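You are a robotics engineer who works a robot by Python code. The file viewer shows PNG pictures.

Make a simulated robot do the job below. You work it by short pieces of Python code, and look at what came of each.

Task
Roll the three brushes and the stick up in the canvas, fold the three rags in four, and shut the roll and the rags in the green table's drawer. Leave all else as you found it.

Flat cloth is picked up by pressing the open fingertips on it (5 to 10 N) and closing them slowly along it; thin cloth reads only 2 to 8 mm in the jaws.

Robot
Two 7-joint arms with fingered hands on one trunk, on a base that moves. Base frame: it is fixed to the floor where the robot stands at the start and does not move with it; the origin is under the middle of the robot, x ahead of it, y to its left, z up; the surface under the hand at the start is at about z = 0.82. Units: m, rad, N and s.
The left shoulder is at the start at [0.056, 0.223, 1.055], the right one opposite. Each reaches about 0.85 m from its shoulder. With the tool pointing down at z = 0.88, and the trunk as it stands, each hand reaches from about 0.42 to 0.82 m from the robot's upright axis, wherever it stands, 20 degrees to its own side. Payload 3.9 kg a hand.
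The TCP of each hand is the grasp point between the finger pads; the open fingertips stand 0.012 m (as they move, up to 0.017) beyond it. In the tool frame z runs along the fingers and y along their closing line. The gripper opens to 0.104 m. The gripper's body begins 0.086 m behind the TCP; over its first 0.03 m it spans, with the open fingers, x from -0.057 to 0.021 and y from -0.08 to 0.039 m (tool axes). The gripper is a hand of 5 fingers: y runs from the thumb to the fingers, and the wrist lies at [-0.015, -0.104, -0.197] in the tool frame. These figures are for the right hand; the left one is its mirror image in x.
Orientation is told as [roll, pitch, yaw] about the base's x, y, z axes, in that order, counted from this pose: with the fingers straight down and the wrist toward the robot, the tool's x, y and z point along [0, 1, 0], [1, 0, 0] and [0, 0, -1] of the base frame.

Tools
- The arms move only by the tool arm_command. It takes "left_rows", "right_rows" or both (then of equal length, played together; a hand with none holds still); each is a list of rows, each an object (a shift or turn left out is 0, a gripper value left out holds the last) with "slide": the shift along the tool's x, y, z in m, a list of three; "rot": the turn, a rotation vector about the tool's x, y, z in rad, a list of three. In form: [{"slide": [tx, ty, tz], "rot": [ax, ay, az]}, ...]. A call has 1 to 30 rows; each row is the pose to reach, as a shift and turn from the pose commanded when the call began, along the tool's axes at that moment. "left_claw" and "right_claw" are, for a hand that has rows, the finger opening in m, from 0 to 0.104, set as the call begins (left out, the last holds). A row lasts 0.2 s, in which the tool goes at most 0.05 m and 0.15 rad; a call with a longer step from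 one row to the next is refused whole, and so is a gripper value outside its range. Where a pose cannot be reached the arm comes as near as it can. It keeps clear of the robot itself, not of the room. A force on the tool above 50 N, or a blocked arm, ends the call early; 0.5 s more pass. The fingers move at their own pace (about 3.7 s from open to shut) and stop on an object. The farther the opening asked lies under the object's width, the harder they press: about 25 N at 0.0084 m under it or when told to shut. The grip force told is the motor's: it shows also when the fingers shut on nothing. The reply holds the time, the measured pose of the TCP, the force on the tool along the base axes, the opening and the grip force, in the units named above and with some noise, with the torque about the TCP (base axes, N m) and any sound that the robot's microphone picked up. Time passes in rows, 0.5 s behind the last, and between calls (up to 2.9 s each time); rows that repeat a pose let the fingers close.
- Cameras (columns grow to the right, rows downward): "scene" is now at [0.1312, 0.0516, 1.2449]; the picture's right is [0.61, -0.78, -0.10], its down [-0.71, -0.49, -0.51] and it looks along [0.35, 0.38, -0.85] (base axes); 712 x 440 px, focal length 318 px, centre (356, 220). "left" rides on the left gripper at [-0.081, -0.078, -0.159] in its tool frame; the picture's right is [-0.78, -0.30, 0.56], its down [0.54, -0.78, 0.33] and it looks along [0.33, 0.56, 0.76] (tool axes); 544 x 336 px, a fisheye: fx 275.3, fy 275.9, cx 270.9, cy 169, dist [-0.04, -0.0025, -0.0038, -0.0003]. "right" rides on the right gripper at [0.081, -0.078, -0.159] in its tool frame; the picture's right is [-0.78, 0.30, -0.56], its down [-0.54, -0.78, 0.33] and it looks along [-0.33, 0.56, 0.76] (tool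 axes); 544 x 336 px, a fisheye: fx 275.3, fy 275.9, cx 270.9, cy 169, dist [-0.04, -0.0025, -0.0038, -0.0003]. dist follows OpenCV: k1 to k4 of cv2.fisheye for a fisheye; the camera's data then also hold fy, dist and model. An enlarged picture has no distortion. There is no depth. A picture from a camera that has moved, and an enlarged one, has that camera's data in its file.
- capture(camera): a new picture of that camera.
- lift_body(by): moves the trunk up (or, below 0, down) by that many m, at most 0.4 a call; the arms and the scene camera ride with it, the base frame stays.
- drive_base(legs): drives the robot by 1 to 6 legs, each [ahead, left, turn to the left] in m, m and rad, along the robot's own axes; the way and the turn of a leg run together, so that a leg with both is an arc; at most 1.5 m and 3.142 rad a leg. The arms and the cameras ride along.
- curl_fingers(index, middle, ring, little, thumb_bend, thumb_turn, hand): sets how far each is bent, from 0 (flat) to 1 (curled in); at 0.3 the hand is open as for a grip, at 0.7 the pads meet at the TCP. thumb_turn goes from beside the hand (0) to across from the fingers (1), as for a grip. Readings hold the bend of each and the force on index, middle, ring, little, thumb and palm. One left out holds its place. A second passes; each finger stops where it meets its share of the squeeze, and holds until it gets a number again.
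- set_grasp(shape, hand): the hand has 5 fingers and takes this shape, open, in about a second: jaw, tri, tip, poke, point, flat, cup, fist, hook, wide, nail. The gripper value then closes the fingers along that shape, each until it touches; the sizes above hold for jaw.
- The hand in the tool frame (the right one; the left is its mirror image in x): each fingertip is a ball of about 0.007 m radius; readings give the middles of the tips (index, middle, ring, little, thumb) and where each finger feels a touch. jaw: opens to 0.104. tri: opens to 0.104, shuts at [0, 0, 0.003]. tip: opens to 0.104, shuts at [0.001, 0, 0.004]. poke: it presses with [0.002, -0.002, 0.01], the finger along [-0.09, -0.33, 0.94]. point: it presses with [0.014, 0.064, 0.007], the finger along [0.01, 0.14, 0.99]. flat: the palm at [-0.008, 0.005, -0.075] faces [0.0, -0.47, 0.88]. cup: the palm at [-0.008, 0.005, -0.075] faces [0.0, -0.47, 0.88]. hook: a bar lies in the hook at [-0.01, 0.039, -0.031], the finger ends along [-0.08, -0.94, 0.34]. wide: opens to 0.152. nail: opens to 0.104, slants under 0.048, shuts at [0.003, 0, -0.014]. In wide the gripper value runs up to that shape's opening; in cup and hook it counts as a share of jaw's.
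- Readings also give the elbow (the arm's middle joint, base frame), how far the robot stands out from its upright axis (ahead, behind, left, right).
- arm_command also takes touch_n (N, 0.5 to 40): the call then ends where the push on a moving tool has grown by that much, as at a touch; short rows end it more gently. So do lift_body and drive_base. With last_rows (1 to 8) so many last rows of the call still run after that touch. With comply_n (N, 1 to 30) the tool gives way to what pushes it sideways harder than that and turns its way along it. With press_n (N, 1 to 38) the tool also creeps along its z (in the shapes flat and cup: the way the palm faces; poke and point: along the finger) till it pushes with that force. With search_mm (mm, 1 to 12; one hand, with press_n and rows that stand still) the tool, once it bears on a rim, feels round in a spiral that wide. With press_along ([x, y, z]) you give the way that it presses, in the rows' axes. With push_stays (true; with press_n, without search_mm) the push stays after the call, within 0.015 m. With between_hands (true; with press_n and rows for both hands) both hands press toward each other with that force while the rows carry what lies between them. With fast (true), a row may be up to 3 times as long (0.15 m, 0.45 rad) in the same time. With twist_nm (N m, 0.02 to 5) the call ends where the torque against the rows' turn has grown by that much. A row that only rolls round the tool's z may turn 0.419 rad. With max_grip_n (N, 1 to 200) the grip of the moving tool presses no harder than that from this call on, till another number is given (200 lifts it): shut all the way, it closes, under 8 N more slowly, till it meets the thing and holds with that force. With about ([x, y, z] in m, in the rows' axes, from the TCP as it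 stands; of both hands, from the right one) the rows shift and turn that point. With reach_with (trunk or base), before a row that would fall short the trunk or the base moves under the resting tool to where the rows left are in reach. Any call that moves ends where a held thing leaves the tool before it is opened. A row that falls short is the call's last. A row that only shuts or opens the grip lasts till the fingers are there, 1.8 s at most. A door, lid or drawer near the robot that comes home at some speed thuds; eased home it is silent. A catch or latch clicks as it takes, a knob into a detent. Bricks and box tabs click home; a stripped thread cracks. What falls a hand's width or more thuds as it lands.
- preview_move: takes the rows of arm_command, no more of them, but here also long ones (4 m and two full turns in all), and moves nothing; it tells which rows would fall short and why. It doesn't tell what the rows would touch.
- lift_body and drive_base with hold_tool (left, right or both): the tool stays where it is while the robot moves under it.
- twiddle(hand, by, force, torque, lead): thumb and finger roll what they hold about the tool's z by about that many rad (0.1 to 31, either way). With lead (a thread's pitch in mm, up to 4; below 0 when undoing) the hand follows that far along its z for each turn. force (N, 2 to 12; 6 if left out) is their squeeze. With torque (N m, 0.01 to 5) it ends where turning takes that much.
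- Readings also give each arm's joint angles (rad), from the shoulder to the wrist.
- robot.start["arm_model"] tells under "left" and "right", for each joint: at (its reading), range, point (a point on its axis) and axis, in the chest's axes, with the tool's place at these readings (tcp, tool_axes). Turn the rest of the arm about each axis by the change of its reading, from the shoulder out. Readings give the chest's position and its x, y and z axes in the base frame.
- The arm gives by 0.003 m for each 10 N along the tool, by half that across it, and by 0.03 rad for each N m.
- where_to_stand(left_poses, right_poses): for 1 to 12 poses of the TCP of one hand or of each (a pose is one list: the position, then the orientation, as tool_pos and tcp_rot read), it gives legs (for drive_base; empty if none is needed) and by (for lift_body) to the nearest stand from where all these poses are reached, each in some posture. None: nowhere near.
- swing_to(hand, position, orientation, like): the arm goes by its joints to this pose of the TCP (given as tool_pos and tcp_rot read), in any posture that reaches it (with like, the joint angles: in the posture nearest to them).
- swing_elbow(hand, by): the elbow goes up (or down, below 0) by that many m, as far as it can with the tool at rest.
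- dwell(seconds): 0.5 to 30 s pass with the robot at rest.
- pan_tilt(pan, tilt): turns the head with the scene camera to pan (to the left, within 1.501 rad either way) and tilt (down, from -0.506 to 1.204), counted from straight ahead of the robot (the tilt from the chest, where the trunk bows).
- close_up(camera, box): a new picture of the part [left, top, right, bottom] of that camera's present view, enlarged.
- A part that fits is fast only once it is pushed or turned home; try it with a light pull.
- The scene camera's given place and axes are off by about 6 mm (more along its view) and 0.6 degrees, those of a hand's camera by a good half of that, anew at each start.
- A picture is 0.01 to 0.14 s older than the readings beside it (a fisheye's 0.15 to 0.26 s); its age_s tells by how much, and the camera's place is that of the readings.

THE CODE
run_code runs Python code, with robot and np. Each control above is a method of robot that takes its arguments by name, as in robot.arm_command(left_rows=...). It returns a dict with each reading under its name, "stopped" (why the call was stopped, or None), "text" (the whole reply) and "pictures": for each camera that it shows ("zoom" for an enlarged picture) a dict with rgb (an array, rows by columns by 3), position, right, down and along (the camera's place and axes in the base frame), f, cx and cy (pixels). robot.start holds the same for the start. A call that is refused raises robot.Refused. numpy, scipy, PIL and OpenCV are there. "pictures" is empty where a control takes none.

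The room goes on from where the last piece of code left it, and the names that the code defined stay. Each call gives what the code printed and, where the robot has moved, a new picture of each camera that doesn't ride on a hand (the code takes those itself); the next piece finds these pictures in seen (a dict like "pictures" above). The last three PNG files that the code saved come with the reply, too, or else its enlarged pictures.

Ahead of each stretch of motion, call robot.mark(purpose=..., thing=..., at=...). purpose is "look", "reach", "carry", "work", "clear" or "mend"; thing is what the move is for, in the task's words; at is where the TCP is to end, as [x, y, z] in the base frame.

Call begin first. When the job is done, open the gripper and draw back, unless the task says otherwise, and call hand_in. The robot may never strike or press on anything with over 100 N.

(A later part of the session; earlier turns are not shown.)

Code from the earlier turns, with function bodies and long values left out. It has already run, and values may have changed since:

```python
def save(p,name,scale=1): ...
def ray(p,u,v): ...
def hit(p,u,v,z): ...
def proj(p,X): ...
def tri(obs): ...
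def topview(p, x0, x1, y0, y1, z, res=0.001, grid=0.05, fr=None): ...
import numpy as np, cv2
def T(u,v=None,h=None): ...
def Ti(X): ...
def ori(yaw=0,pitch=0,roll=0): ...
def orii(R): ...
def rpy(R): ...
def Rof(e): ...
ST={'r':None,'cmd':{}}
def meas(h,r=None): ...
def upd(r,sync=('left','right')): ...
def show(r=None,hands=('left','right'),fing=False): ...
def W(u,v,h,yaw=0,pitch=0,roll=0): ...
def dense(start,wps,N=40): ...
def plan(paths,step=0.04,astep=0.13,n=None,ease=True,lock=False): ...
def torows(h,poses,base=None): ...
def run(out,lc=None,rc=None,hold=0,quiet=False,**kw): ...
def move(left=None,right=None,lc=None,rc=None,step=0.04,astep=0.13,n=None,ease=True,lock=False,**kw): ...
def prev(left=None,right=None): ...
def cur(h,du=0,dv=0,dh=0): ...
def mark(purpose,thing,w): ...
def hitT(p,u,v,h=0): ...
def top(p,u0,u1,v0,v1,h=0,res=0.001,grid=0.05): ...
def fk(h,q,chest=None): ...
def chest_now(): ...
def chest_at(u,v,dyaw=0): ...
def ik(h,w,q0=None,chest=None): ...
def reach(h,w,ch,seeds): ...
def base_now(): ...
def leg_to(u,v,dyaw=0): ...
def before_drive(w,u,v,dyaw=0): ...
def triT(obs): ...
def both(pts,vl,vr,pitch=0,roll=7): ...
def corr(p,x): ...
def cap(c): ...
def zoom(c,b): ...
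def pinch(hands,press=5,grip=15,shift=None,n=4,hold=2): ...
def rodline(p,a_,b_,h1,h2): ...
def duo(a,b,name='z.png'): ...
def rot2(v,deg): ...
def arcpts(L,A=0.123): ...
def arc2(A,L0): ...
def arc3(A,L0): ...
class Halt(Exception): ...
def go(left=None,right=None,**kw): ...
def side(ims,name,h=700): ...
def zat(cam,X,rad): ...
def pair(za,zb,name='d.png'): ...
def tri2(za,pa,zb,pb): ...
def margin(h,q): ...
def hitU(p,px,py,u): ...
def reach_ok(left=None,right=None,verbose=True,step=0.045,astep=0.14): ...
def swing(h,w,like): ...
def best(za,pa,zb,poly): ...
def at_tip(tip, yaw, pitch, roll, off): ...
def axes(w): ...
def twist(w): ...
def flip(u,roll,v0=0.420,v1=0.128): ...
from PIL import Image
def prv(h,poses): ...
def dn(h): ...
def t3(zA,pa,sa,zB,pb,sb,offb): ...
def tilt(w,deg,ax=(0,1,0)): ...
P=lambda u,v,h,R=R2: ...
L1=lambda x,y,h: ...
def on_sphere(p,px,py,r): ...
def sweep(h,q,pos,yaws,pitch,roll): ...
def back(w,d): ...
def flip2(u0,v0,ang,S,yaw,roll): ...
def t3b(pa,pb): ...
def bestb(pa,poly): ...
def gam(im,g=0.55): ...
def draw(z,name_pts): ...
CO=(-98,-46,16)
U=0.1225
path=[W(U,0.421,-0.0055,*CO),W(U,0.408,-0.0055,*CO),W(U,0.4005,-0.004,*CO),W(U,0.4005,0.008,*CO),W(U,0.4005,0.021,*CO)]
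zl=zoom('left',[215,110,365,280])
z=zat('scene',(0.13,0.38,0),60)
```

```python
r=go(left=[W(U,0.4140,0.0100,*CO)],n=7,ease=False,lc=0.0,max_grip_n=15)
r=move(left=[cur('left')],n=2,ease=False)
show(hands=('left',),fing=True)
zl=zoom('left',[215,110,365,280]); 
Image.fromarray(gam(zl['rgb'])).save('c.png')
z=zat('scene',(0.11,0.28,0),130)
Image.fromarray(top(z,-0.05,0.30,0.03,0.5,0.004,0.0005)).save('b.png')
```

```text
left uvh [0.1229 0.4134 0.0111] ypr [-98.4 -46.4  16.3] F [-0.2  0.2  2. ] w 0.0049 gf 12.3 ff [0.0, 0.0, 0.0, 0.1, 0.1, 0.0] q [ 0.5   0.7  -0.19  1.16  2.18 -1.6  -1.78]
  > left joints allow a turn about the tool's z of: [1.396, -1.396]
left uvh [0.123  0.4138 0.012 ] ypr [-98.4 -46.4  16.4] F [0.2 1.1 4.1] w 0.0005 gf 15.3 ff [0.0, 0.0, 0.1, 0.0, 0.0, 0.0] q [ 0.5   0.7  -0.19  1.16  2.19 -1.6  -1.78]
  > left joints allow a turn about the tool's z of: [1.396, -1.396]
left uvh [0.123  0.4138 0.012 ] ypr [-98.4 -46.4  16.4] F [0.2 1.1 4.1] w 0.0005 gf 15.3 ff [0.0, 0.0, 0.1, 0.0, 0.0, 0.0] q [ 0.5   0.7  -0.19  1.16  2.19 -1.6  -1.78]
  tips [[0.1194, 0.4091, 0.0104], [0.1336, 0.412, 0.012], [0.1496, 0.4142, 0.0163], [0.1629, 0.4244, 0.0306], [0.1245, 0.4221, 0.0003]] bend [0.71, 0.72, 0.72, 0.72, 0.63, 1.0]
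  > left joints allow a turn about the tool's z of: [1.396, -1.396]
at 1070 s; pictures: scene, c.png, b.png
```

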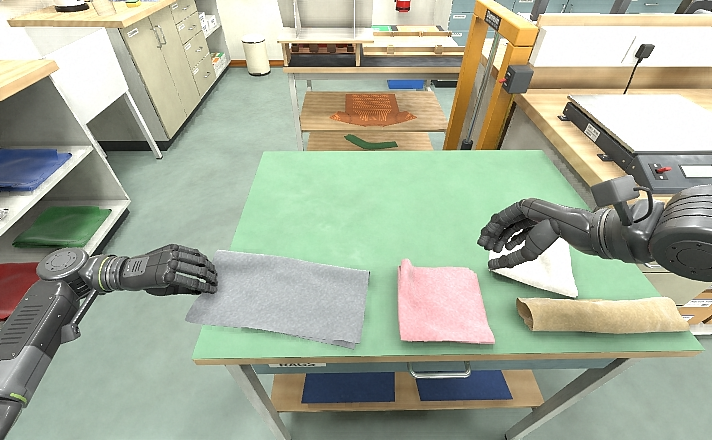

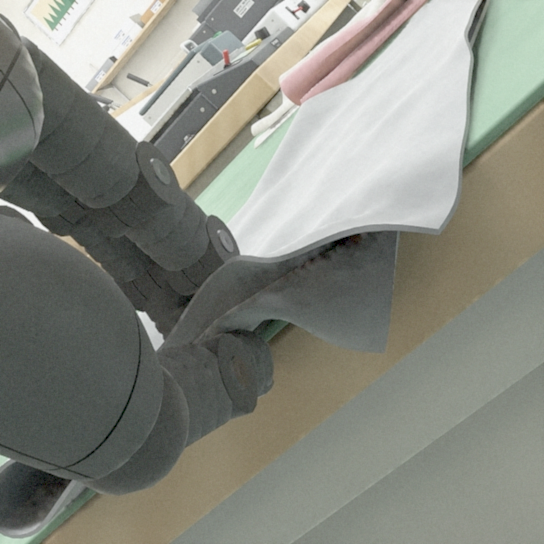

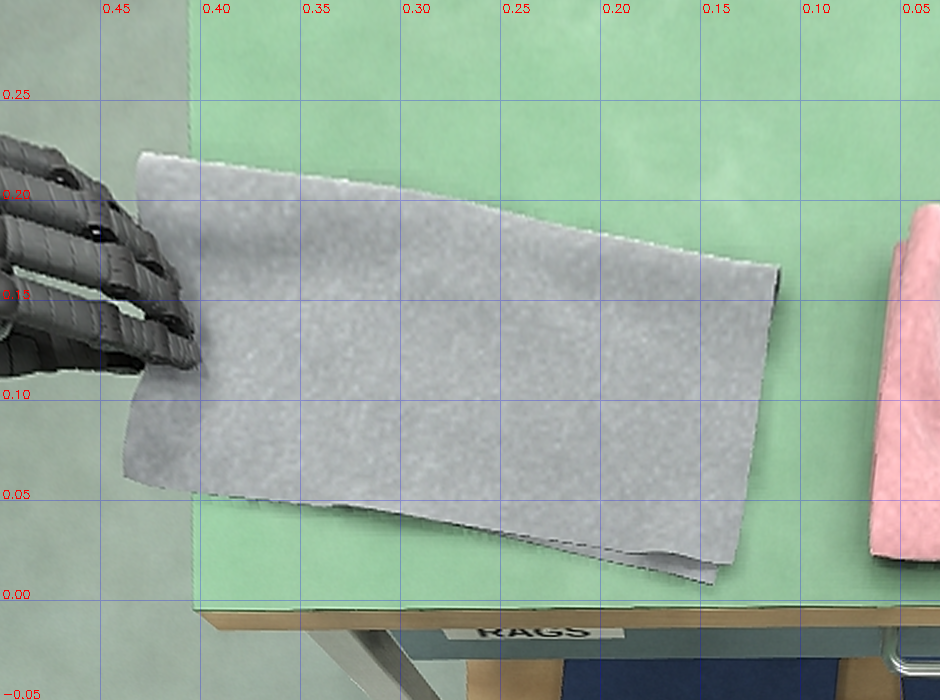

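```python
F=flip2(0.123,0.414,-99.3,0.272,-98,16)
print(prv('left',F))
mark('work','grey rag',F[-1])
r=go(left=F[:6],step=0.03)
show(hands=('left',),fing=True)
z=zat('scene',(0.11,0.22,0.03),110); save(z,'a.png',1)
pl=cap('left'); save(pl,'c.png',2)
pr=cap('right'); save(pr,'b.png',2)
```

```text
every row is in reach
left fingertips at the last pose, as now bent (base frame): [[0.396, 0.51, 0.847], [0.41, 0.508, 0.851], [0.425, 0.502, 0.856], [0.437, 0.488, 0.867], [0.4, 0.518, 0.861]]
left uvh [0.0856 0.1866 0.0819] ypr [-98.   30.8  16.1] F [0.4 1.5 0.2] w 0.0 gf 14.9 ff [0.1, 0.0, 0.1, 0.1, 0.0, 0.0] q [ 1.25  0.33 -1.14  1.88  1.1  -1.76 -0.49]
  > left joints allow a turn about the tool's z of: [2.793, -1.396]
left uvh [0.0856 0.1866 0.0819] ypr [-98.   30.8  16.1] F [0.4 1.5 0.2] w 0.0 gf 14.9 ff [0.1, 0.0, 0.1, 0.1, 0.0, 0.0] q [ 1.25  0.33 -1.14  1.88  1.1  -1.76 -0.49]
  tips [[0.0828, 0.1874, 0.0766], [0.0963, 0.1851, 0.0817], [0.1112, 0.1797, 0.0869], [0.1213, 0.167, 0.1018], [0.0869, 0.1998, 0.087]] bend [0.71, 0.71, 0.72, 0.72, 0.64, 1.0]
  > left joints allow a turn about the tool's z of: [2.793, -1.396]
at 1073 s; pictures: scene, a.png, c.png, b.png
```

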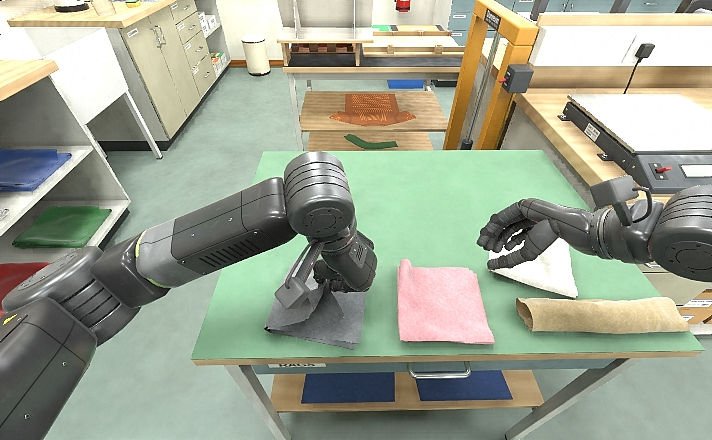

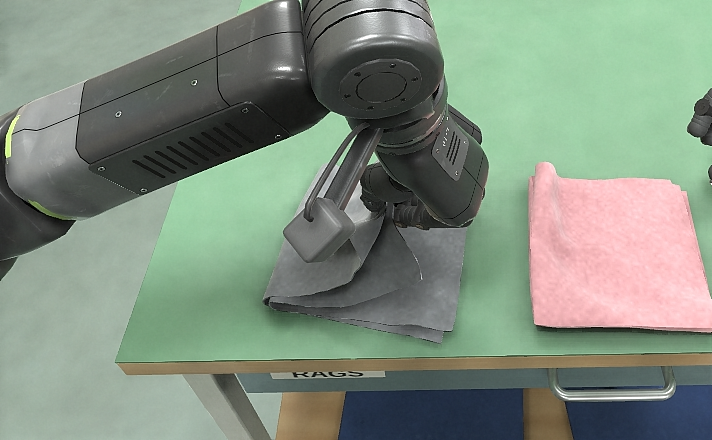

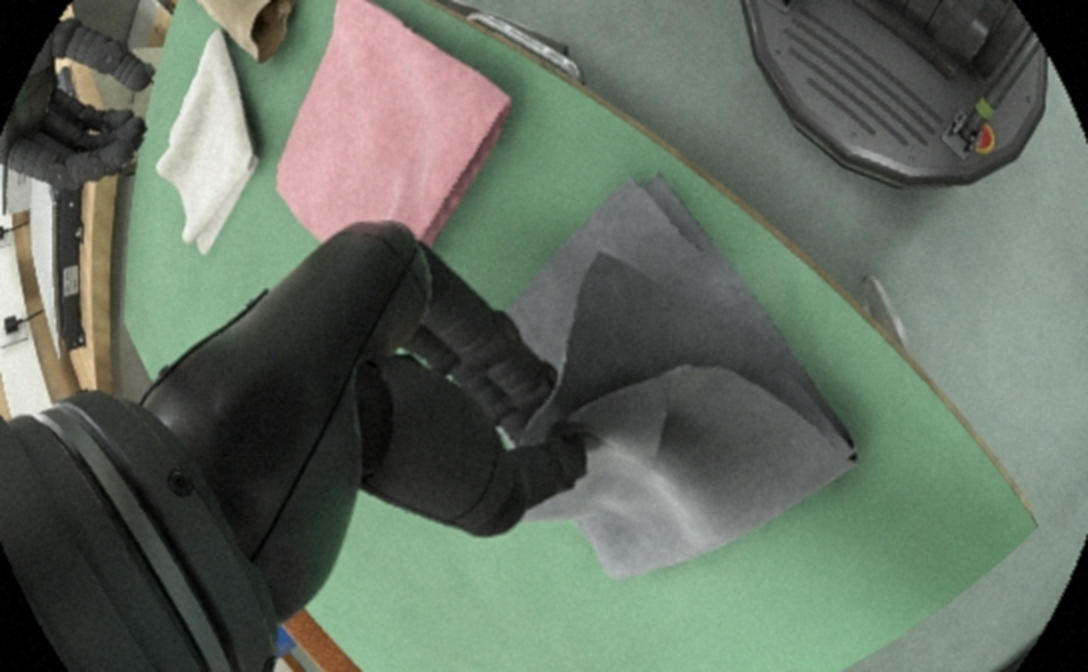

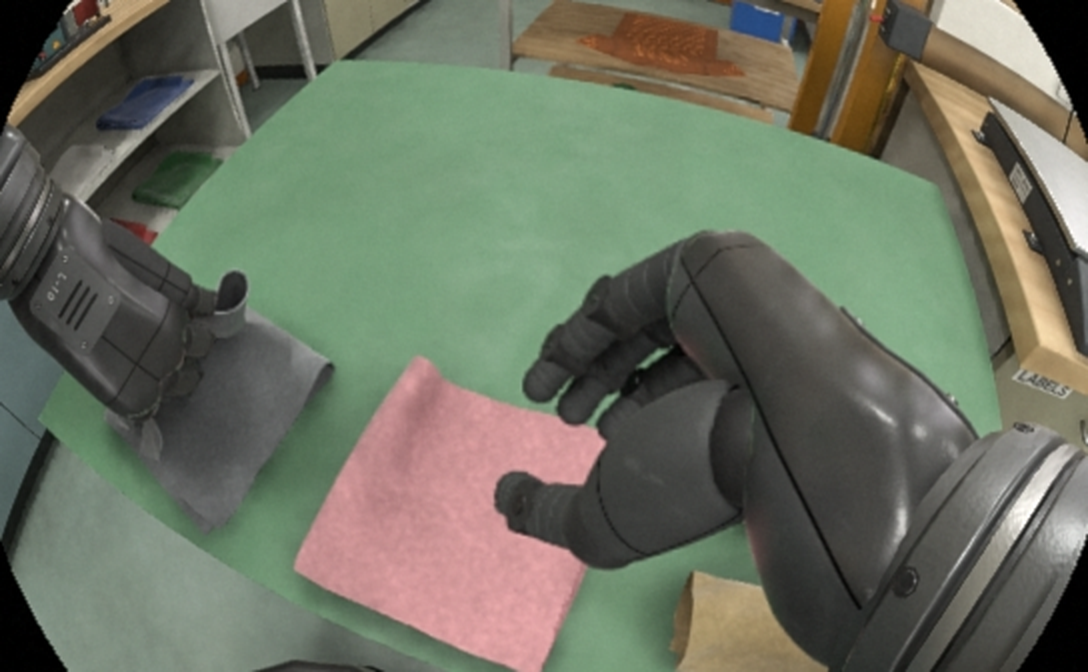

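```python
za=zat('scene',(0.08,0.21,0.04),48); za['rgb']=gam(za['rgb'])
zb=zoom('left',[240,80,440,300]); zb['rgb']=gam(zb['rgb'])
pair(za,zb)
zr=zoom('right',[30,110,190,280]); Image.fromarray(gam(zr['rgb'])).save('b.png')
```

```text
offset 712
at 1073 s; pictures: d.png, b.png
```

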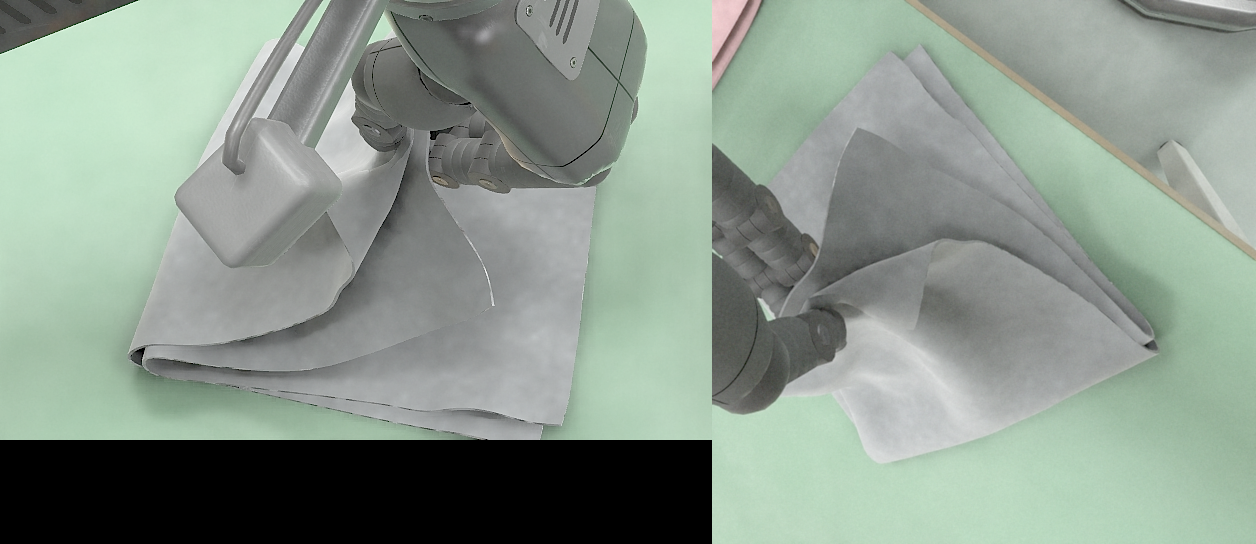

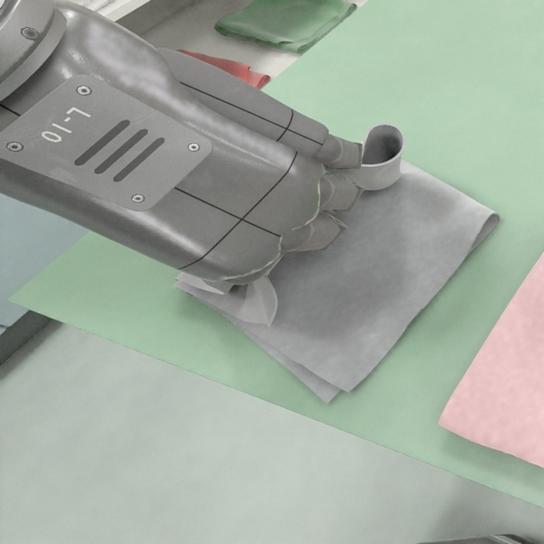

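```python
r=go(left=F[6:],step=0.015)
show(hands=('left',),fing=True)
za=zat('scene',(0.09,0.19,0.02),52); za['rgb']=gam(za['rgb'])
zb=zoom('left',[200,40,480,320]); zb['rgb']=gam(zb['rgb'])
pair(za,zb)
zr=zoom('right',[30,130,200,300]); Image.fromarray(gam(zr['rgb'])).save('b.png')
```

```text
left uvh [0.0791 0.1458 0.0308] ypr [-97.9  48.1  16.3] F [-0.1  1.4  0.1] w 0.0 gf 14.7 ff [0.0, 0.1, 0.0, 0.0, 0.0, 0.1] q [ 1.41  0.09 -1.53  1.65  1.08 -1.74 -0.36]
  > left joints allow a turn about the tool's z of: [1.222, -1.92]
left uvh [0.0791 0.1458 0.0308] ypr [-97.9  48.1  16.3] F [-0.1  1.4  0.1] w 0.0 gf 14.7 ff [0.0, 0.1, 0.0, 0.0, 0.0, 0.1] q [ 1.41  0.09 -1.53  1.65  1.08 -1.74 -0.36]
  tips [[0.0766, 0.1481, 0.0258], [0.0898, 0.1443, 0.0306], [0.1045, 0.1376, 0.0347], [0.1141, 0.121, 0.0456], [0.0801, 0.1569, 0.0396]] bend [0.71, 0.71, 0.72, 0.72, 0.64, 1.0]
  > left joints allow a turn about the tool's z of: [1.222, -1.92]
offset 712
at 1075 s; pictures: scene, d.png, b.png
```

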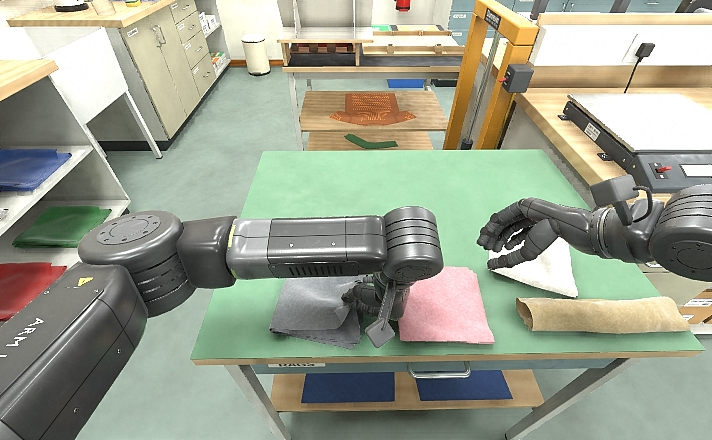

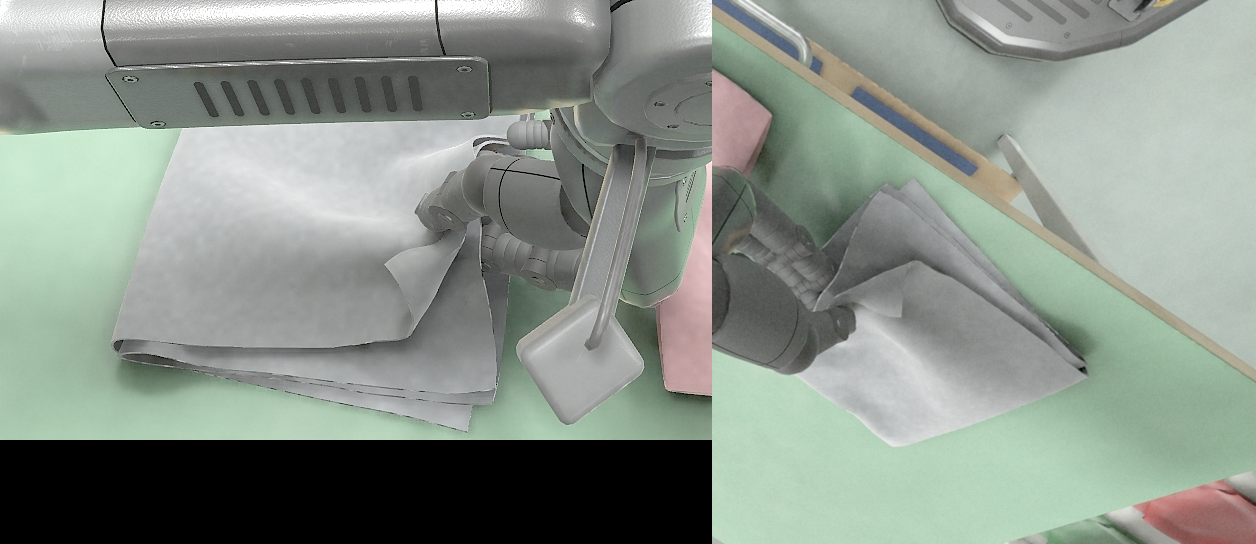

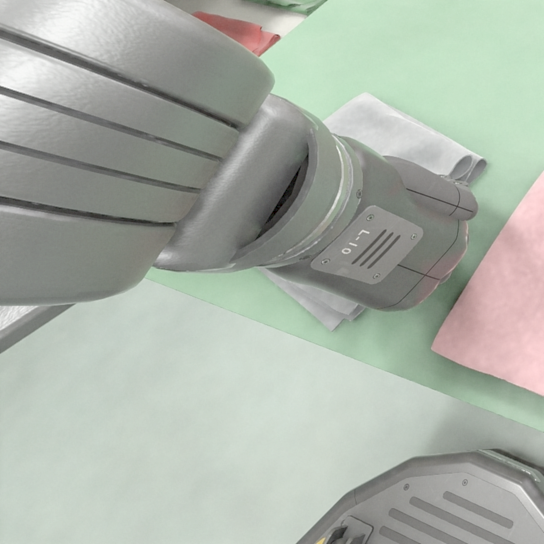

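```python
w0=cur('left',0,0,0.004)
mark('clear','grey rag',cur('left',-0.005,-0.035,0.05))
r=go(left=[w0],n=3,lc=0.024)
r=go(left=[cur('left',-0.002,-0.016,0.003),cur('left',-0.004,-0.030,0.014),cur('left',-0.005,-0.036,0.045)],step=0.015)
show(hands=('left',),fing=True)
za=zat('scene',(0.09,0.19,0.02),52); za['rgb']=gam(za['rgb'])
zb=zoom('left',[200,40,480,320]); zb['rgb']=gam(zb['rgb'])
pair(za,zb)
```

```text
left uvh [0.0791 0.146  0.0349] ypr [-97.9  48.   16.3] F [0.1 1.5 0.3] w 0.0252 gf 0.0 ff [0.1, 0.1, 0.0, 0.1, 0.0, 0.0] q [ 1.41  0.09 -1.53  1.66  1.09 -1.74 -0.36]
  > left joints allow a turn about the tool's z of: [1.396, -1.92]
left uvh [0.0737 0.1102 0.0795] ypr [-97.9  48.   16.3] F [-0.   1.2  0.3] w 0.0252 gf 0.0 ff [0.0, 0.0, 0.1, 0.0, 0.0, 0.1] q [ 1.55 -0.02 -1.54  1.58  1.23 -1.74 -0.32]
  > left joints allow a turn about the tool's z of: [1.222, -1.745]
left uvh [0.0737 0.1102 0.0795] ypr [-97.9  48.   16.3] F [-0.   1.2  0.3] w 0.0252 gf 0.0 ff [0.0, 0.0, 0.1, 0.0, 0.0, 0.1] q [ 1.55 -0.02 -1.54  1.58  1.23 -1.74 -0.32]
  tips [[0.0683, 0.1028, 0.0617], [0.0845, 0.0955, 0.0645], [0.097, 0.0886, 0.0707], [0.107, 0.0732, 0.0793], [0.0768, 0.1253, 0.0927]] bend [0.61, 0.6, 0.61, 0.61, 0.6, 1.0]
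  > left joints allow a turn about the tool's z of: [1.222, -1.745]
offset 712
at 1079 s; pictures: scene, d.png
```

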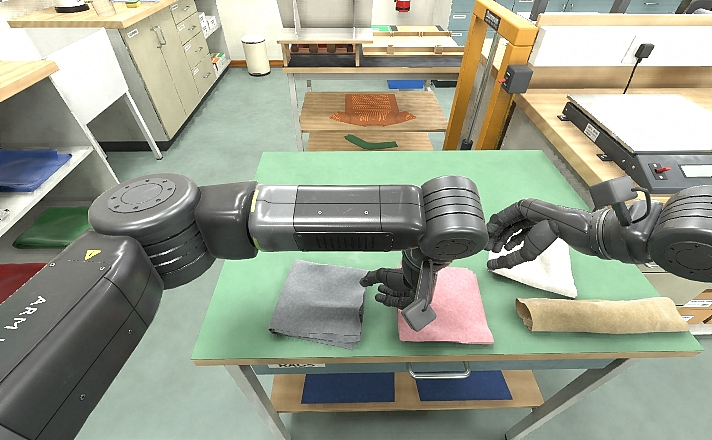

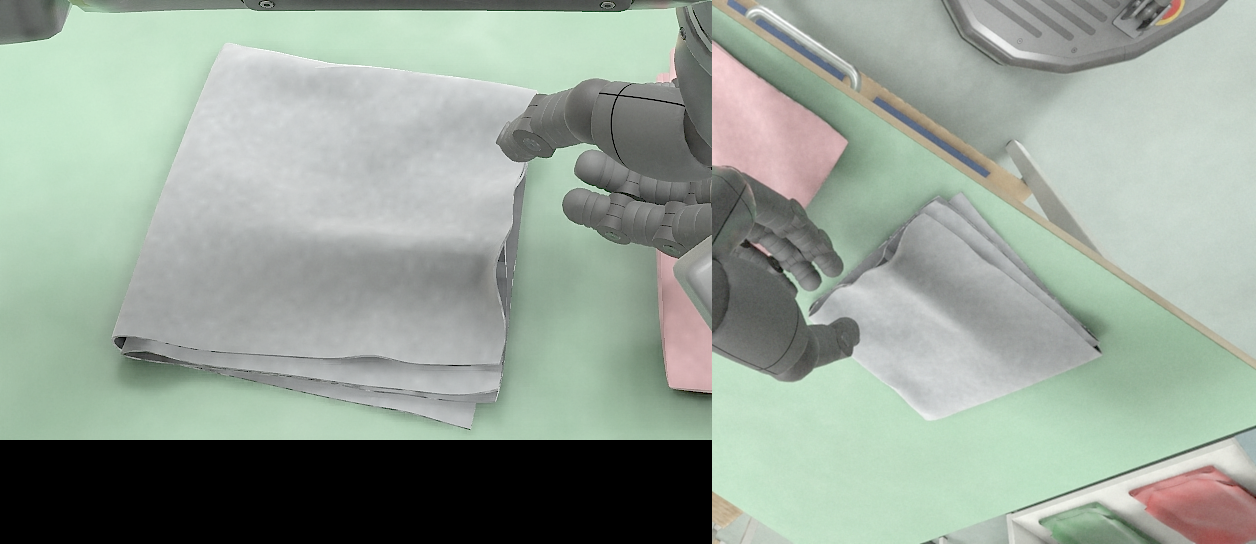

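```python
for nm,(x,y),h in [('top NR',(499,365),0.008),('2nd NR',(496,390),0.006),('3rd NR',(494,403),0.004),('bottom NR',(471,428),0.002),('NL',(115,340),0.012),('NL low',(120,356),0.002),('FL',(226,44),0.015),('FR',(537,92),0.015)]:
    print(nm,np.round(hitT(za,x,y,h),4))
z=zat('scene',(0.11,0.2,0),90)
Image.fromarray(top(z,-0.05,0.30,0.03,0.4,0.006,0.0005)).save('b.png')
```

```text
top NR [0.0304 0.1316 0.008 ]
2nd NR [0.021 0.133 0.006]
3rd NR [0.0167 0.1338 0.004 ]
bottom NR [0.0078 0.1429 0.002 ]
NL [0.0403 0.2847 0.012 ]
NL low [0.0386 0.2841 0.002 ]
FL [0.1888 0.2583 0.015 ]
FR [0.1595 0.111  0.015 ]
at 1079 s; pictures: b.png
```

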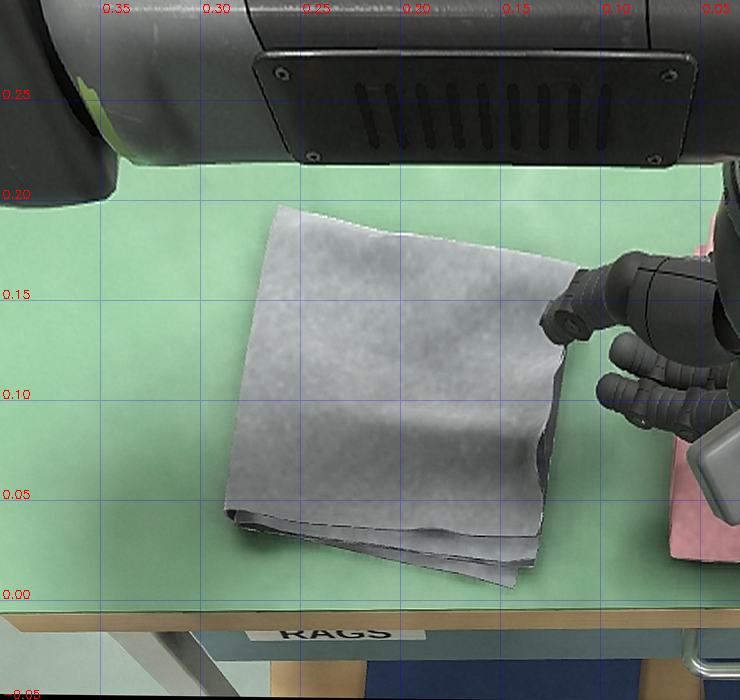

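```python
A=W(0.099,0.203,0.018,-100,0,0); B=W(0.121,0.360,0.014,-92,0,0)
path=[W(0.085,0.16,0.085,-99,25,8),W(0.097,0.198,0.05,-100,3,1),A]
print(prv('left',path+[B]))
mark('reach','grey rag',A)
r=go(left=path,lc=0.045)
r=move(left=[cur('left')],n=6,ease=False,press_n=4,press_along=dn('left'))
show(hands=('left',),fing=True)
za=zat('scene',(0.10,0.2,0.02),60); za['rgb']=gam(za['rgb'])
zb=zoom('left',[170,20,480,330]); zb['rgb']=gam(zb['rgb'])
pair(za,zb)
```

```text
every row is in reach
left fingertips at the last pose, as now bent (base frame): [[0.408, 0.707, 0.83], [0.425, 0.707, 0.83], [0.441, 0.71, 0.834], [0.457, 0.709, 0.846], [0.41, 0.746, 0.831]]
left uvh [0.0992 0.2029 0.0183] ypr [-99.9   0.   -0.3] F [0.1 0.9 0.6] w 0.0445 gf 0.0 ff [0.0, 0.0, 0.0, 0.0, 0.1, 0.0] q [ 1.13  0.57 -1.13  1.64  1.62 -1.28 -0.83]
  > left joints allow a turn about the tool's z of: [2.443, -3.316]
left uvh [0.0987 0.2031 0.0145] ypr [-99.9  -0.1  -0.2] F [0.3 1.2 4.1] w 0.0447 gf 0.2 ff [0.0, 0.0, 0.1, 0.0, 0.1, 0.0] q [ 1.12  0.57 -1.13  1.64  1.61 -1.27 -0.84]
  > left joints allow a turn about the tool's z of: [2.443, -3.316]
left uvh [0.0987 0.2031 0.0145] ypr [-99.9  -0.1  -0.2] F [0.3 1.2 4.1] w 0.0447 gf 0.2 ff [0.0, 0.0, 0.1, 0.0, 0.1, 0.0] q [ 1.12  0.57 -1.13  1.64  1.61 -1.27 -0.84]
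  tips [[0.0877, 0.1756, 0.0109], [0.1044, 0.1725, 0.0102], [0.1201, 0.169, 0.0148], [0.136, 0.165, 0.0263], [0.1039, 0.2333, 0.0105]] bend [0.53, 0.53, 0.53, 0.53, 0.53, 1.0]
  > left joints allow a turn about the tool's z of: [2.443, -3.316]
offset 712
at 1082 s; pictures: scene, d.png
```

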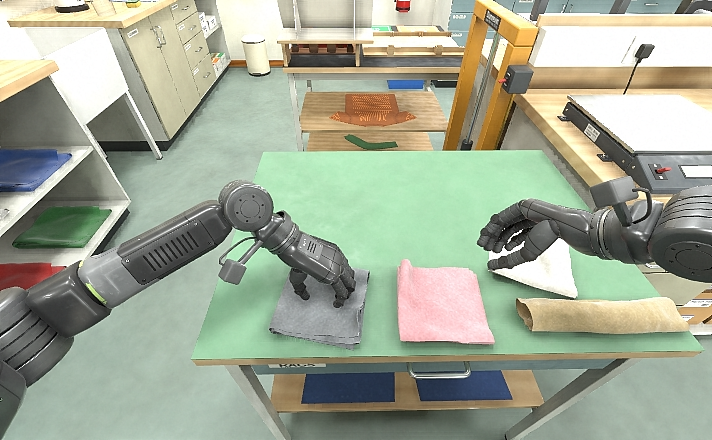

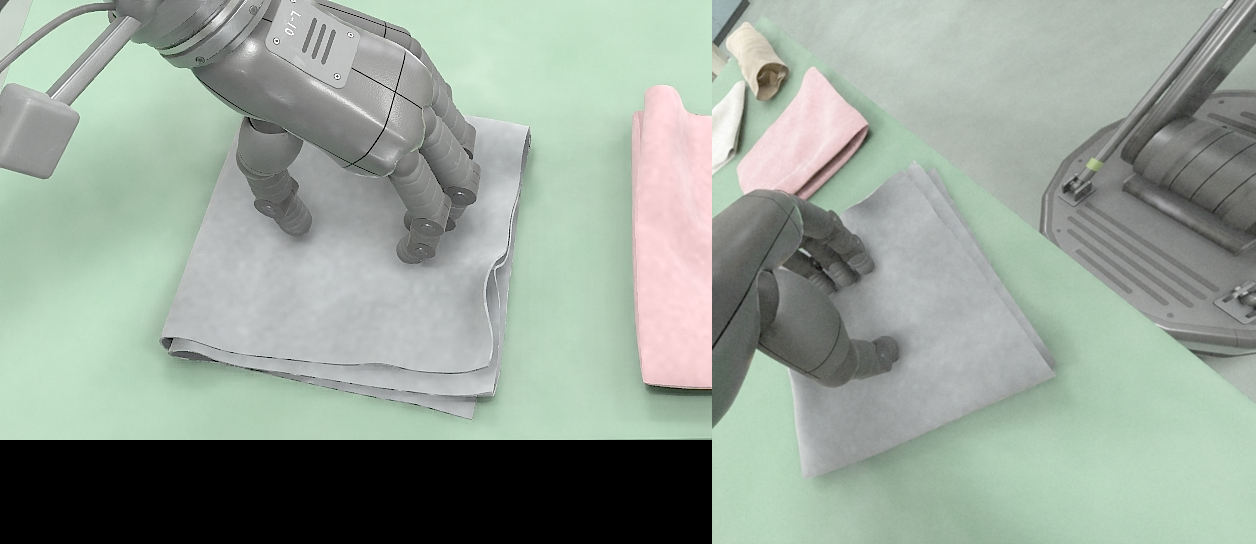

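```python
hc=Ti(ST['cmd']['left'][0])[2]; print(hc)
B=W(0.121,0.360,hc,-92,0,0)
mark('carry','grey rag',B)
r=move(left=[B],n=14,press_n=4,press_along=dn('left'))
show(hands=('left',),fing=True)
za=zat('scene',(0.12,0.36,0.02),60); za['rgb']=gam(za['rgb'])
zb=zoom('left',[170,20,480,330]); zb['rgb']=gam(zb['rgb'])
pair(za,zb)
```

```text
0.01326961755736622
left uvh [0.1211 0.36   0.0144] ypr [-92.2  -0.2   0.2] F [ 0.2 -0.1  3.7] w 0.0463 gf 0.1 ff [0.0, 0.1, 0.1, 0.1, 0.1, 0.1] q [ 1.03  0.88 -0.99  1.59  1.76 -1.32 -1.07]
  > left joints allow a turn about the tool's z of: [2.269, -3.491]
left uvh [0.1211 0.36   0.0144] ypr [-92.2  -0.2   0.2] F [ 0.2 -0.1  3.7] w 0.0463 gf 0.1 ff [0.0, 0.1, 0.1, 0.1, 0.1, 0.1] q [ 1.03  0.88 -0.99  1.59  1.76 -1.32 -1.07]
  tips [[0.1141, 0.3318, 0.0114], [0.1306, 0.3298, 0.0112], [0.1469, 0.3291, 0.0149], [0.1631, 0.3273, 0.0266], [0.1226, 0.3909, 0.0108]] bend [0.54, 0.52, 0.53, 0.53, 0.51, 1.0]
  > left joints allow a turn about the tool's z of: [2.269, -3.491]
offset 712
at 1086 s; pictures: scene, d.png
```

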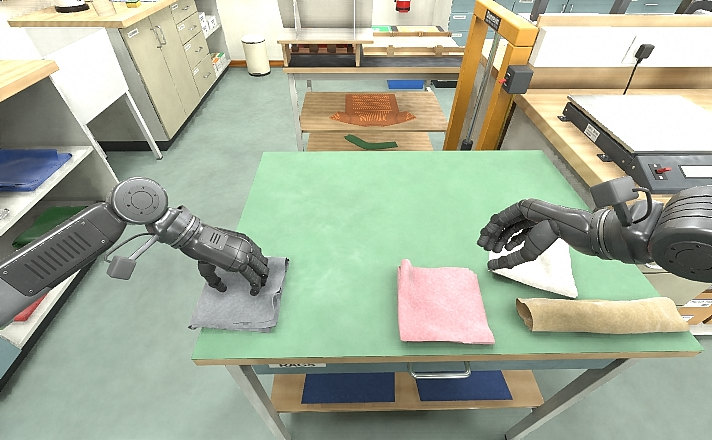

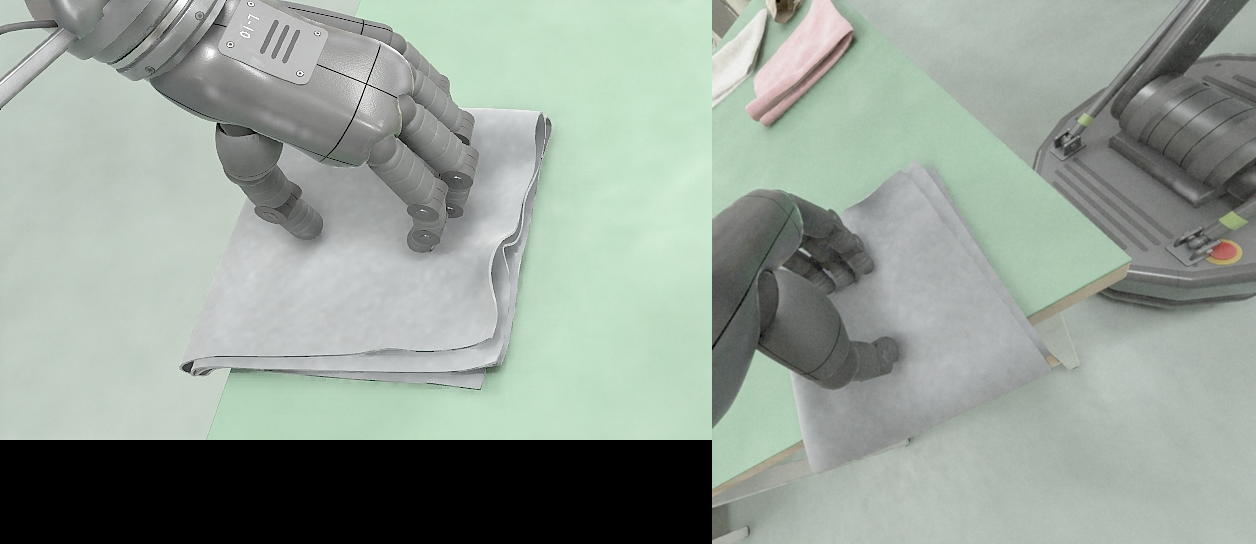

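```python
print('near',np.round(triT([(za,181,367),(zb,1052-712,372)])[0] if isinstance(triT([(za,181,367),(zb,1052-712,372)]),tuple) else triT([(za,181,367),(zb,1052-712,372)]),4))
for h in (0.0,0.006,0.012):
    print(h,np.round(hitT(za,181,367,h),4),np.round(hitT(zb,340,372,h),4),np.round(hitT(zb,101,472,h),4),np.round(hitT(zb,220,425,h),4))
print('edge',np.round(hitT(zb,1030-712,319,0),4),np.round(hitT(zb,803-712,440,0),4),np.round(hitT(za,231,370,0),4))
```

```text
near [ 0.051   0.4309 -0.0015]
0.0 [0.0515 0.4292 0.    ] [0.0497 0.4319 0.    ] [0.2037 0.4271 0.    ] [0.1156 0.4311 0.    ]
0.006 [0.0483 0.4259 0.006 ] [0.0495 0.4323 0.006 ] [0.1981 0.4277 0.006 ] [0.1131 0.4315 0.006 ]
0.012 [0.0452 0.4227 0.012 ] [0.0492 0.4327 0.012 ] [0.1924 0.4282 0.012 ] [0.1105 0.4319 0.012 ]
edge [0.0438 0.4073 0.    ] [0.2071 0.4077 0.    ] [0.0498 0.4052 0.    ]
at 1086 s; pictures: none, as the robot has not moved
```

```python
U=0.1225
for yaw,pit,rol in [(-92,-46,0),(-92,-46,6),(-92,-46,12),(-92,-40,0),(-92,-40,6),(-92,-36,0)]:
    C=(yaw,pit,rol)
    path=[cur('left',0,0.003,0.022),W(U,0.41,0.045,yaw,-20,rol/2),W(U,0.435,0.025,yaw,pit+6,rol),W(U,0.428,0.003,*C),W(U,0.402,0.003,*C),W(U,0.4005,0.02,*C),W(U,0.4135,0.011,*C)]
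    print(C,prv('left',path).split('\n')[0])
print(robot.start['arm_model']['left'])
```

```text
(-92, -46, 0) every row is in reach
(-92, -46, 6) every row is in reach
(-92, -46, 12) every row is in reach
(-92, -40, 0) every row is in reach
(-92, -40, 6) every row is in reach
(-92, -36, 0) every row is in reach
{'at': [-0.23457, 1.15663, 0.8882, 2.12145, 1.29626, -1.51774, 0.21415], 'range': [[-1.15192, 2.96706], [-0.40143, 2.56563], [-2.56563, 2.56563], [0.03491, 2.51327], [-2.86234, 2.86234], [-2.00713, 2.00713], [-3.00197, 3.00197]], 'point': [[0.0388, 0.1514, 0.0008], [0.0387, 0.2209, 0.0009], [0.0295, 0.3109, -0.0374], [0.0237, 0.5273, -0.1158], [0.0991, 0.5254, -0.052], [0.2455, 0.4814, 0.0855], [0.2853, 0.4815, 0.0476]], 'axis': [[0.0003, -1.0, -0.002], [0.9729, 0.0008, -0.2314], [0.0934, -0.9162, 0.3897], [0.6213, -0.2522, -0.7419], [-0.7119, 0.2139, -0.6689], [-0.1467, -0.9768, -0.1563], [-0.7236, -0.0018, 0.6902]], 'slides': [False, False, False, False, False, False, False], 'tcp': [0.3806, 0.4669, -0.0922], 'tool_axes': [[-0.0001, 1.0, 0.0025], [0.9867, -0.0003, 0.1625], [0.1625, 0.0025, -0.9867]]}
at 1086 s; pictures: scene
```

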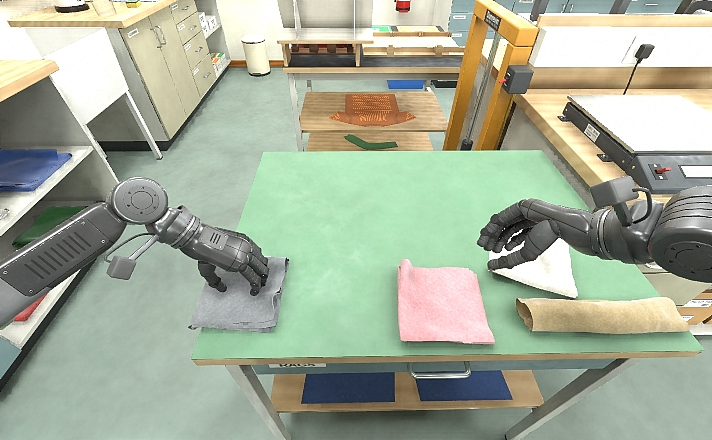

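```python
CG=(-92,-46,0)
path=[cur('left',0,0.003,0.020),W(U,0.405,0.042,-92,-18,0),W(U,0.432,0.028,-92,-38,0),W(U,0.430,0.002,*CG)]
mark('reach','grey rag',W(U,0.4135,0.012,*CG))
r=go(left=path,step=0.025)
show(hands=('left',),fing=True)
za=zat('scene',(0.12,0.39,0.02),60); za['rgb']=gam(za['rgb'])
zb=zoom('left',[200,90,400,290]); zb['rgb']=gam(zb['rgb'])
pair(za,zb)
```

```text
left uvh [0.1233 0.4304 0.002 ] ypr [-92.  -45.8  -0.1] F [-0.4  0.7  0.3] w 0.0445 gf 0.1 ff [0.1, 0.0, 0.1, 0.0, 0.1, 0.0] q [ 0.78  0.8  -0.7   0.91  2.45 -1.66 -1.8 ]
  > left joints allow a turn about the tool's z of: [1.047, -1.396]
left uvh [0.1233 0.4304 0.002 ] ypr [-92.  -45.8  -0.1] F [-0.4  0.7  0.3] w 0.0445 gf 0.1 ff [0.1, 0.0, 0.1, 0.0, 0.1, 0.0] q [ 0.78  0.8  -0.7   0.91  2.45 -1.66 -1.8 ]
  tips [[0.116, 0.4066, 0.0209], [0.1338, 0.4073, 0.0198], [0.1496, 0.4088, 0.0236], [0.1662, 0.4157, 0.0325], [0.1243, 0.4494, -0.0226]] bend [0.52, 0.53, 0.53, 0.53, 0.54, 1.0]
  > left joints allow a turn about the tool's z of: [1.047, -1.396]
offset 712
at 1089 s; pictures: scene, d.png
```

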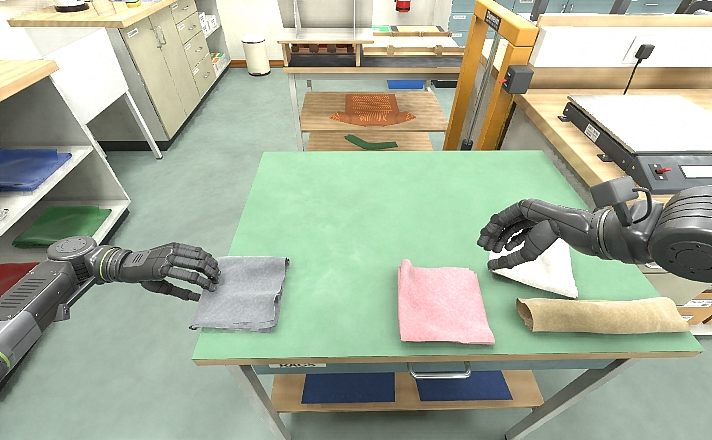

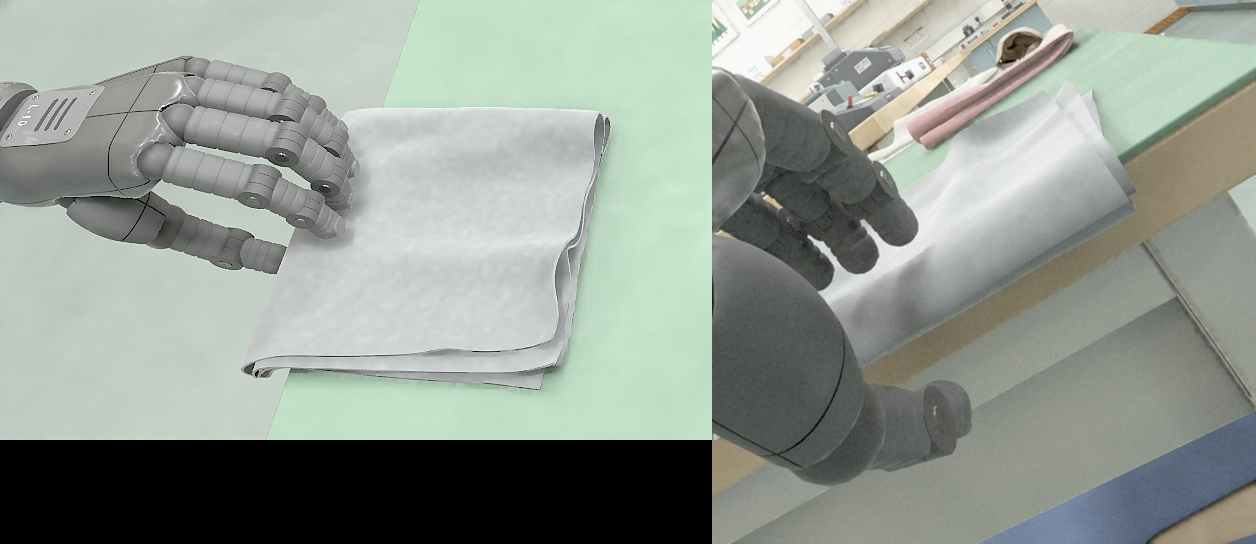

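```python
print(np.round(hitU(zb,218,330,0.122),4),np.round(hitU(zb,160,360,0.148),4))
path=[W(U,0.415,0.0,*CG),W(U,0.402,0.001,*CG),W(U,0.3995,0.010,*CG),W(U,0.3995,0.022,*CG)]
r=go(left=path,n=7)
r=go(left=[W(U,0.4125,0.0125,*CG)],n=7,ease=False,lc=0.0,max_grip_n=12)
r=move(left=[cur('left')],n=2,ease=False)
show(hands=('left',),fing=True)
za=zat('scene',(0.12,0.39,0.02),60); za['rgb']=gam(za['rgb'])
zb=zoom('left',[200,90,400,290]); zb['rgb']=gam(zb['rgb'])
pair(za,zb)
```

```text
[ 0.122   0.4182 -0.0087] [ 0.148   0.4119 -0.0094]
left uvh [0.1222 0.4001 0.0216] ypr [-92.  -45.7  -0.1] F [ 0.1  0.7 -0.3] w 0.0445 gf 0.1 ff [0.1, 0.0, 0.0, 0.0, 0.0, 0.0] q [ 0.74  0.82 -0.67  1.08  2.45 -1.55 -1.71]
  > left joints allow a turn about the tool's z of: [1.396, -1.396]
left uvh [0.1226 0.4117 0.0125] ypr [-92.  -46.3  -0.2] F [-0.4  0.6  1. ] w 0.0081 gf 4.8 ff [0.0, 0.0, 0.0, 0.0, 0.1, 0.1] q [ 0.74  0.81 -0.66  1.    2.45 -1.6  -1.75]
  > left joints allow a turn about the tool's z of: [1.222, -1.396]
left uvh [0.1225 0.4119 0.0141] ypr [-92.  -46.4   0. ] F [-0.6  0.4  3.7] w 0.0 gf 12.0 ff [0.0, 0.0, 0.0, 0.0, 0.0, 0.1] q [ 0.74  0.81 -0.66  1.    2.45 -1.6  -1.75]
  > left joints allow a turn about the tool's z of: [1.222, -1.396]
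left uvh [0.1225 0.4119 0.0141] ypr [-92.  -46.4   0. ] F [-0.6  0.4  3.7] w 0.0 gf 12.0 ff [0.0, 0.0, 0.0, 0.0, 0.0, 0.1] q [ 0.74  0.81 -0.66  1.    2.45 -1.6  -1.75]
  tips [[0.117, 0.4086, 0.0129], [0.1334, 0.4076, 0.011], [0.1504, 0.4109, 0.0133], [0.1654, 0.4187, 0.0241], [0.1225, 0.4219, 0.0011]] bend [0.71, 0.71, 0.72, 0.72, 0.63, 1.0]
  > left joints allow a turn about the tool's z of: [1.222, -1.396]
offset 712
at 1094 s; pictures: scene, d.png
```

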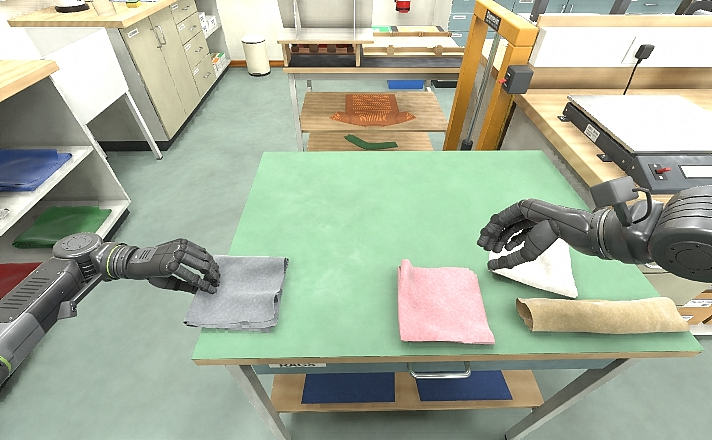

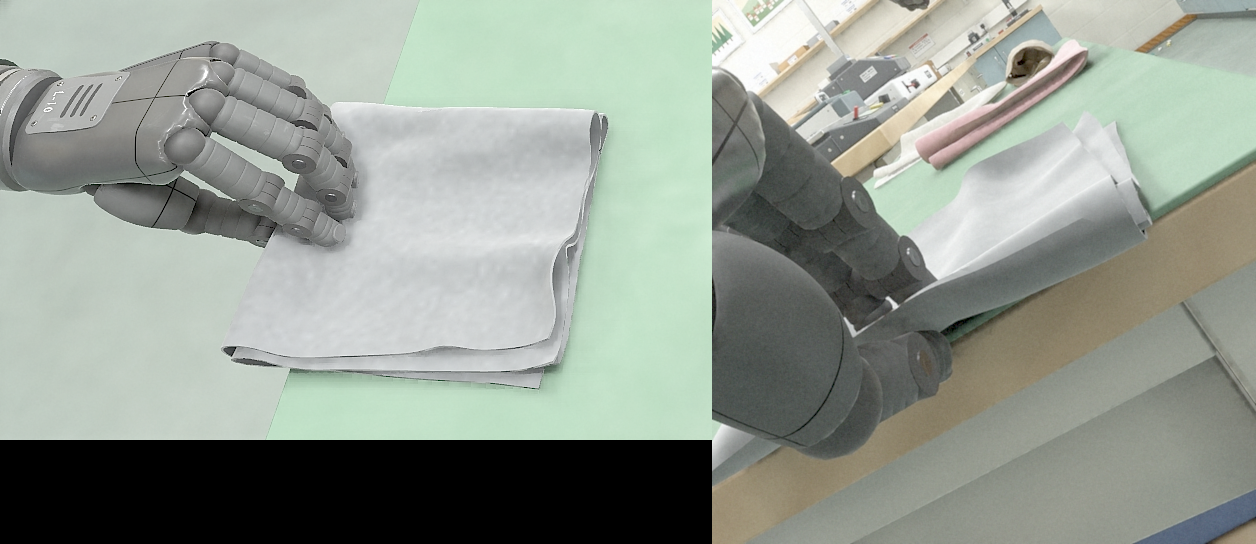

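```python
path=[W(U,0.409,0.045,-92,-42,0),W(U,0.395,0.095,-92,-32,0),W(U,0.372,0.14,-92,-20,0),W(U,0.35,0.185,-92,-10,0)]
mark('carry','grey rag',path[-1])
r=go(left=path,step=0.02)
show(hands=('left',),fing=True)
za=zat('scene',(0.12,0.34,0.10),80); za['rgb']=gam(za['rgb'])
zb=zoom('left',[170,20,480,330]); zb['rgb']=gam(zb['rgb'])
pair(za,zb)
pr=cap('right'); save(pr,'b.png',2)
```

```text
left uvh [0.1226 0.3496 0.1848] ypr [-91.6  -9.7   0.1] F [-0.   1.3 -0.4] w 0.0 gf 11.6 ff [0.0, 0.1, 0.1, 0.0, 0.0, 0.0] q [ 1.28  0.9  -0.86  1.6   2.01 -1.49 -0.9 ]
  > left joints allow a turn about the tool's z of: [2.094, -4.014]
left uvh [0.1226 0.3496 0.1848] ypr [-91.6  -9.7   0.1] F [-0.   1.3 -0.4] w 0.0 gf 11.6 ff [0.0, 0.1, 0.1, 0.0, 0.0, 0.0] q [ 1.28  0.9  -0.86  1.6   2.01 -1.49 -0.9 ]
  tips [[0.1164, 0.3477, 0.1802], [0.1336, 0.348, 0.18], [0.1493, 0.3485, 0.1836], [0.1652, 0.3492, 0.1979], [0.1224, 0.3641, 0.1798]] bend [0.71, 0.71, 0.72, 0.72, 0.64, 1.0]
  > left joints allow a turn about the tool's z of: [2.094, -4.014]
offset 712
at 1099 s; pictures: scene, d.png, b.png
```

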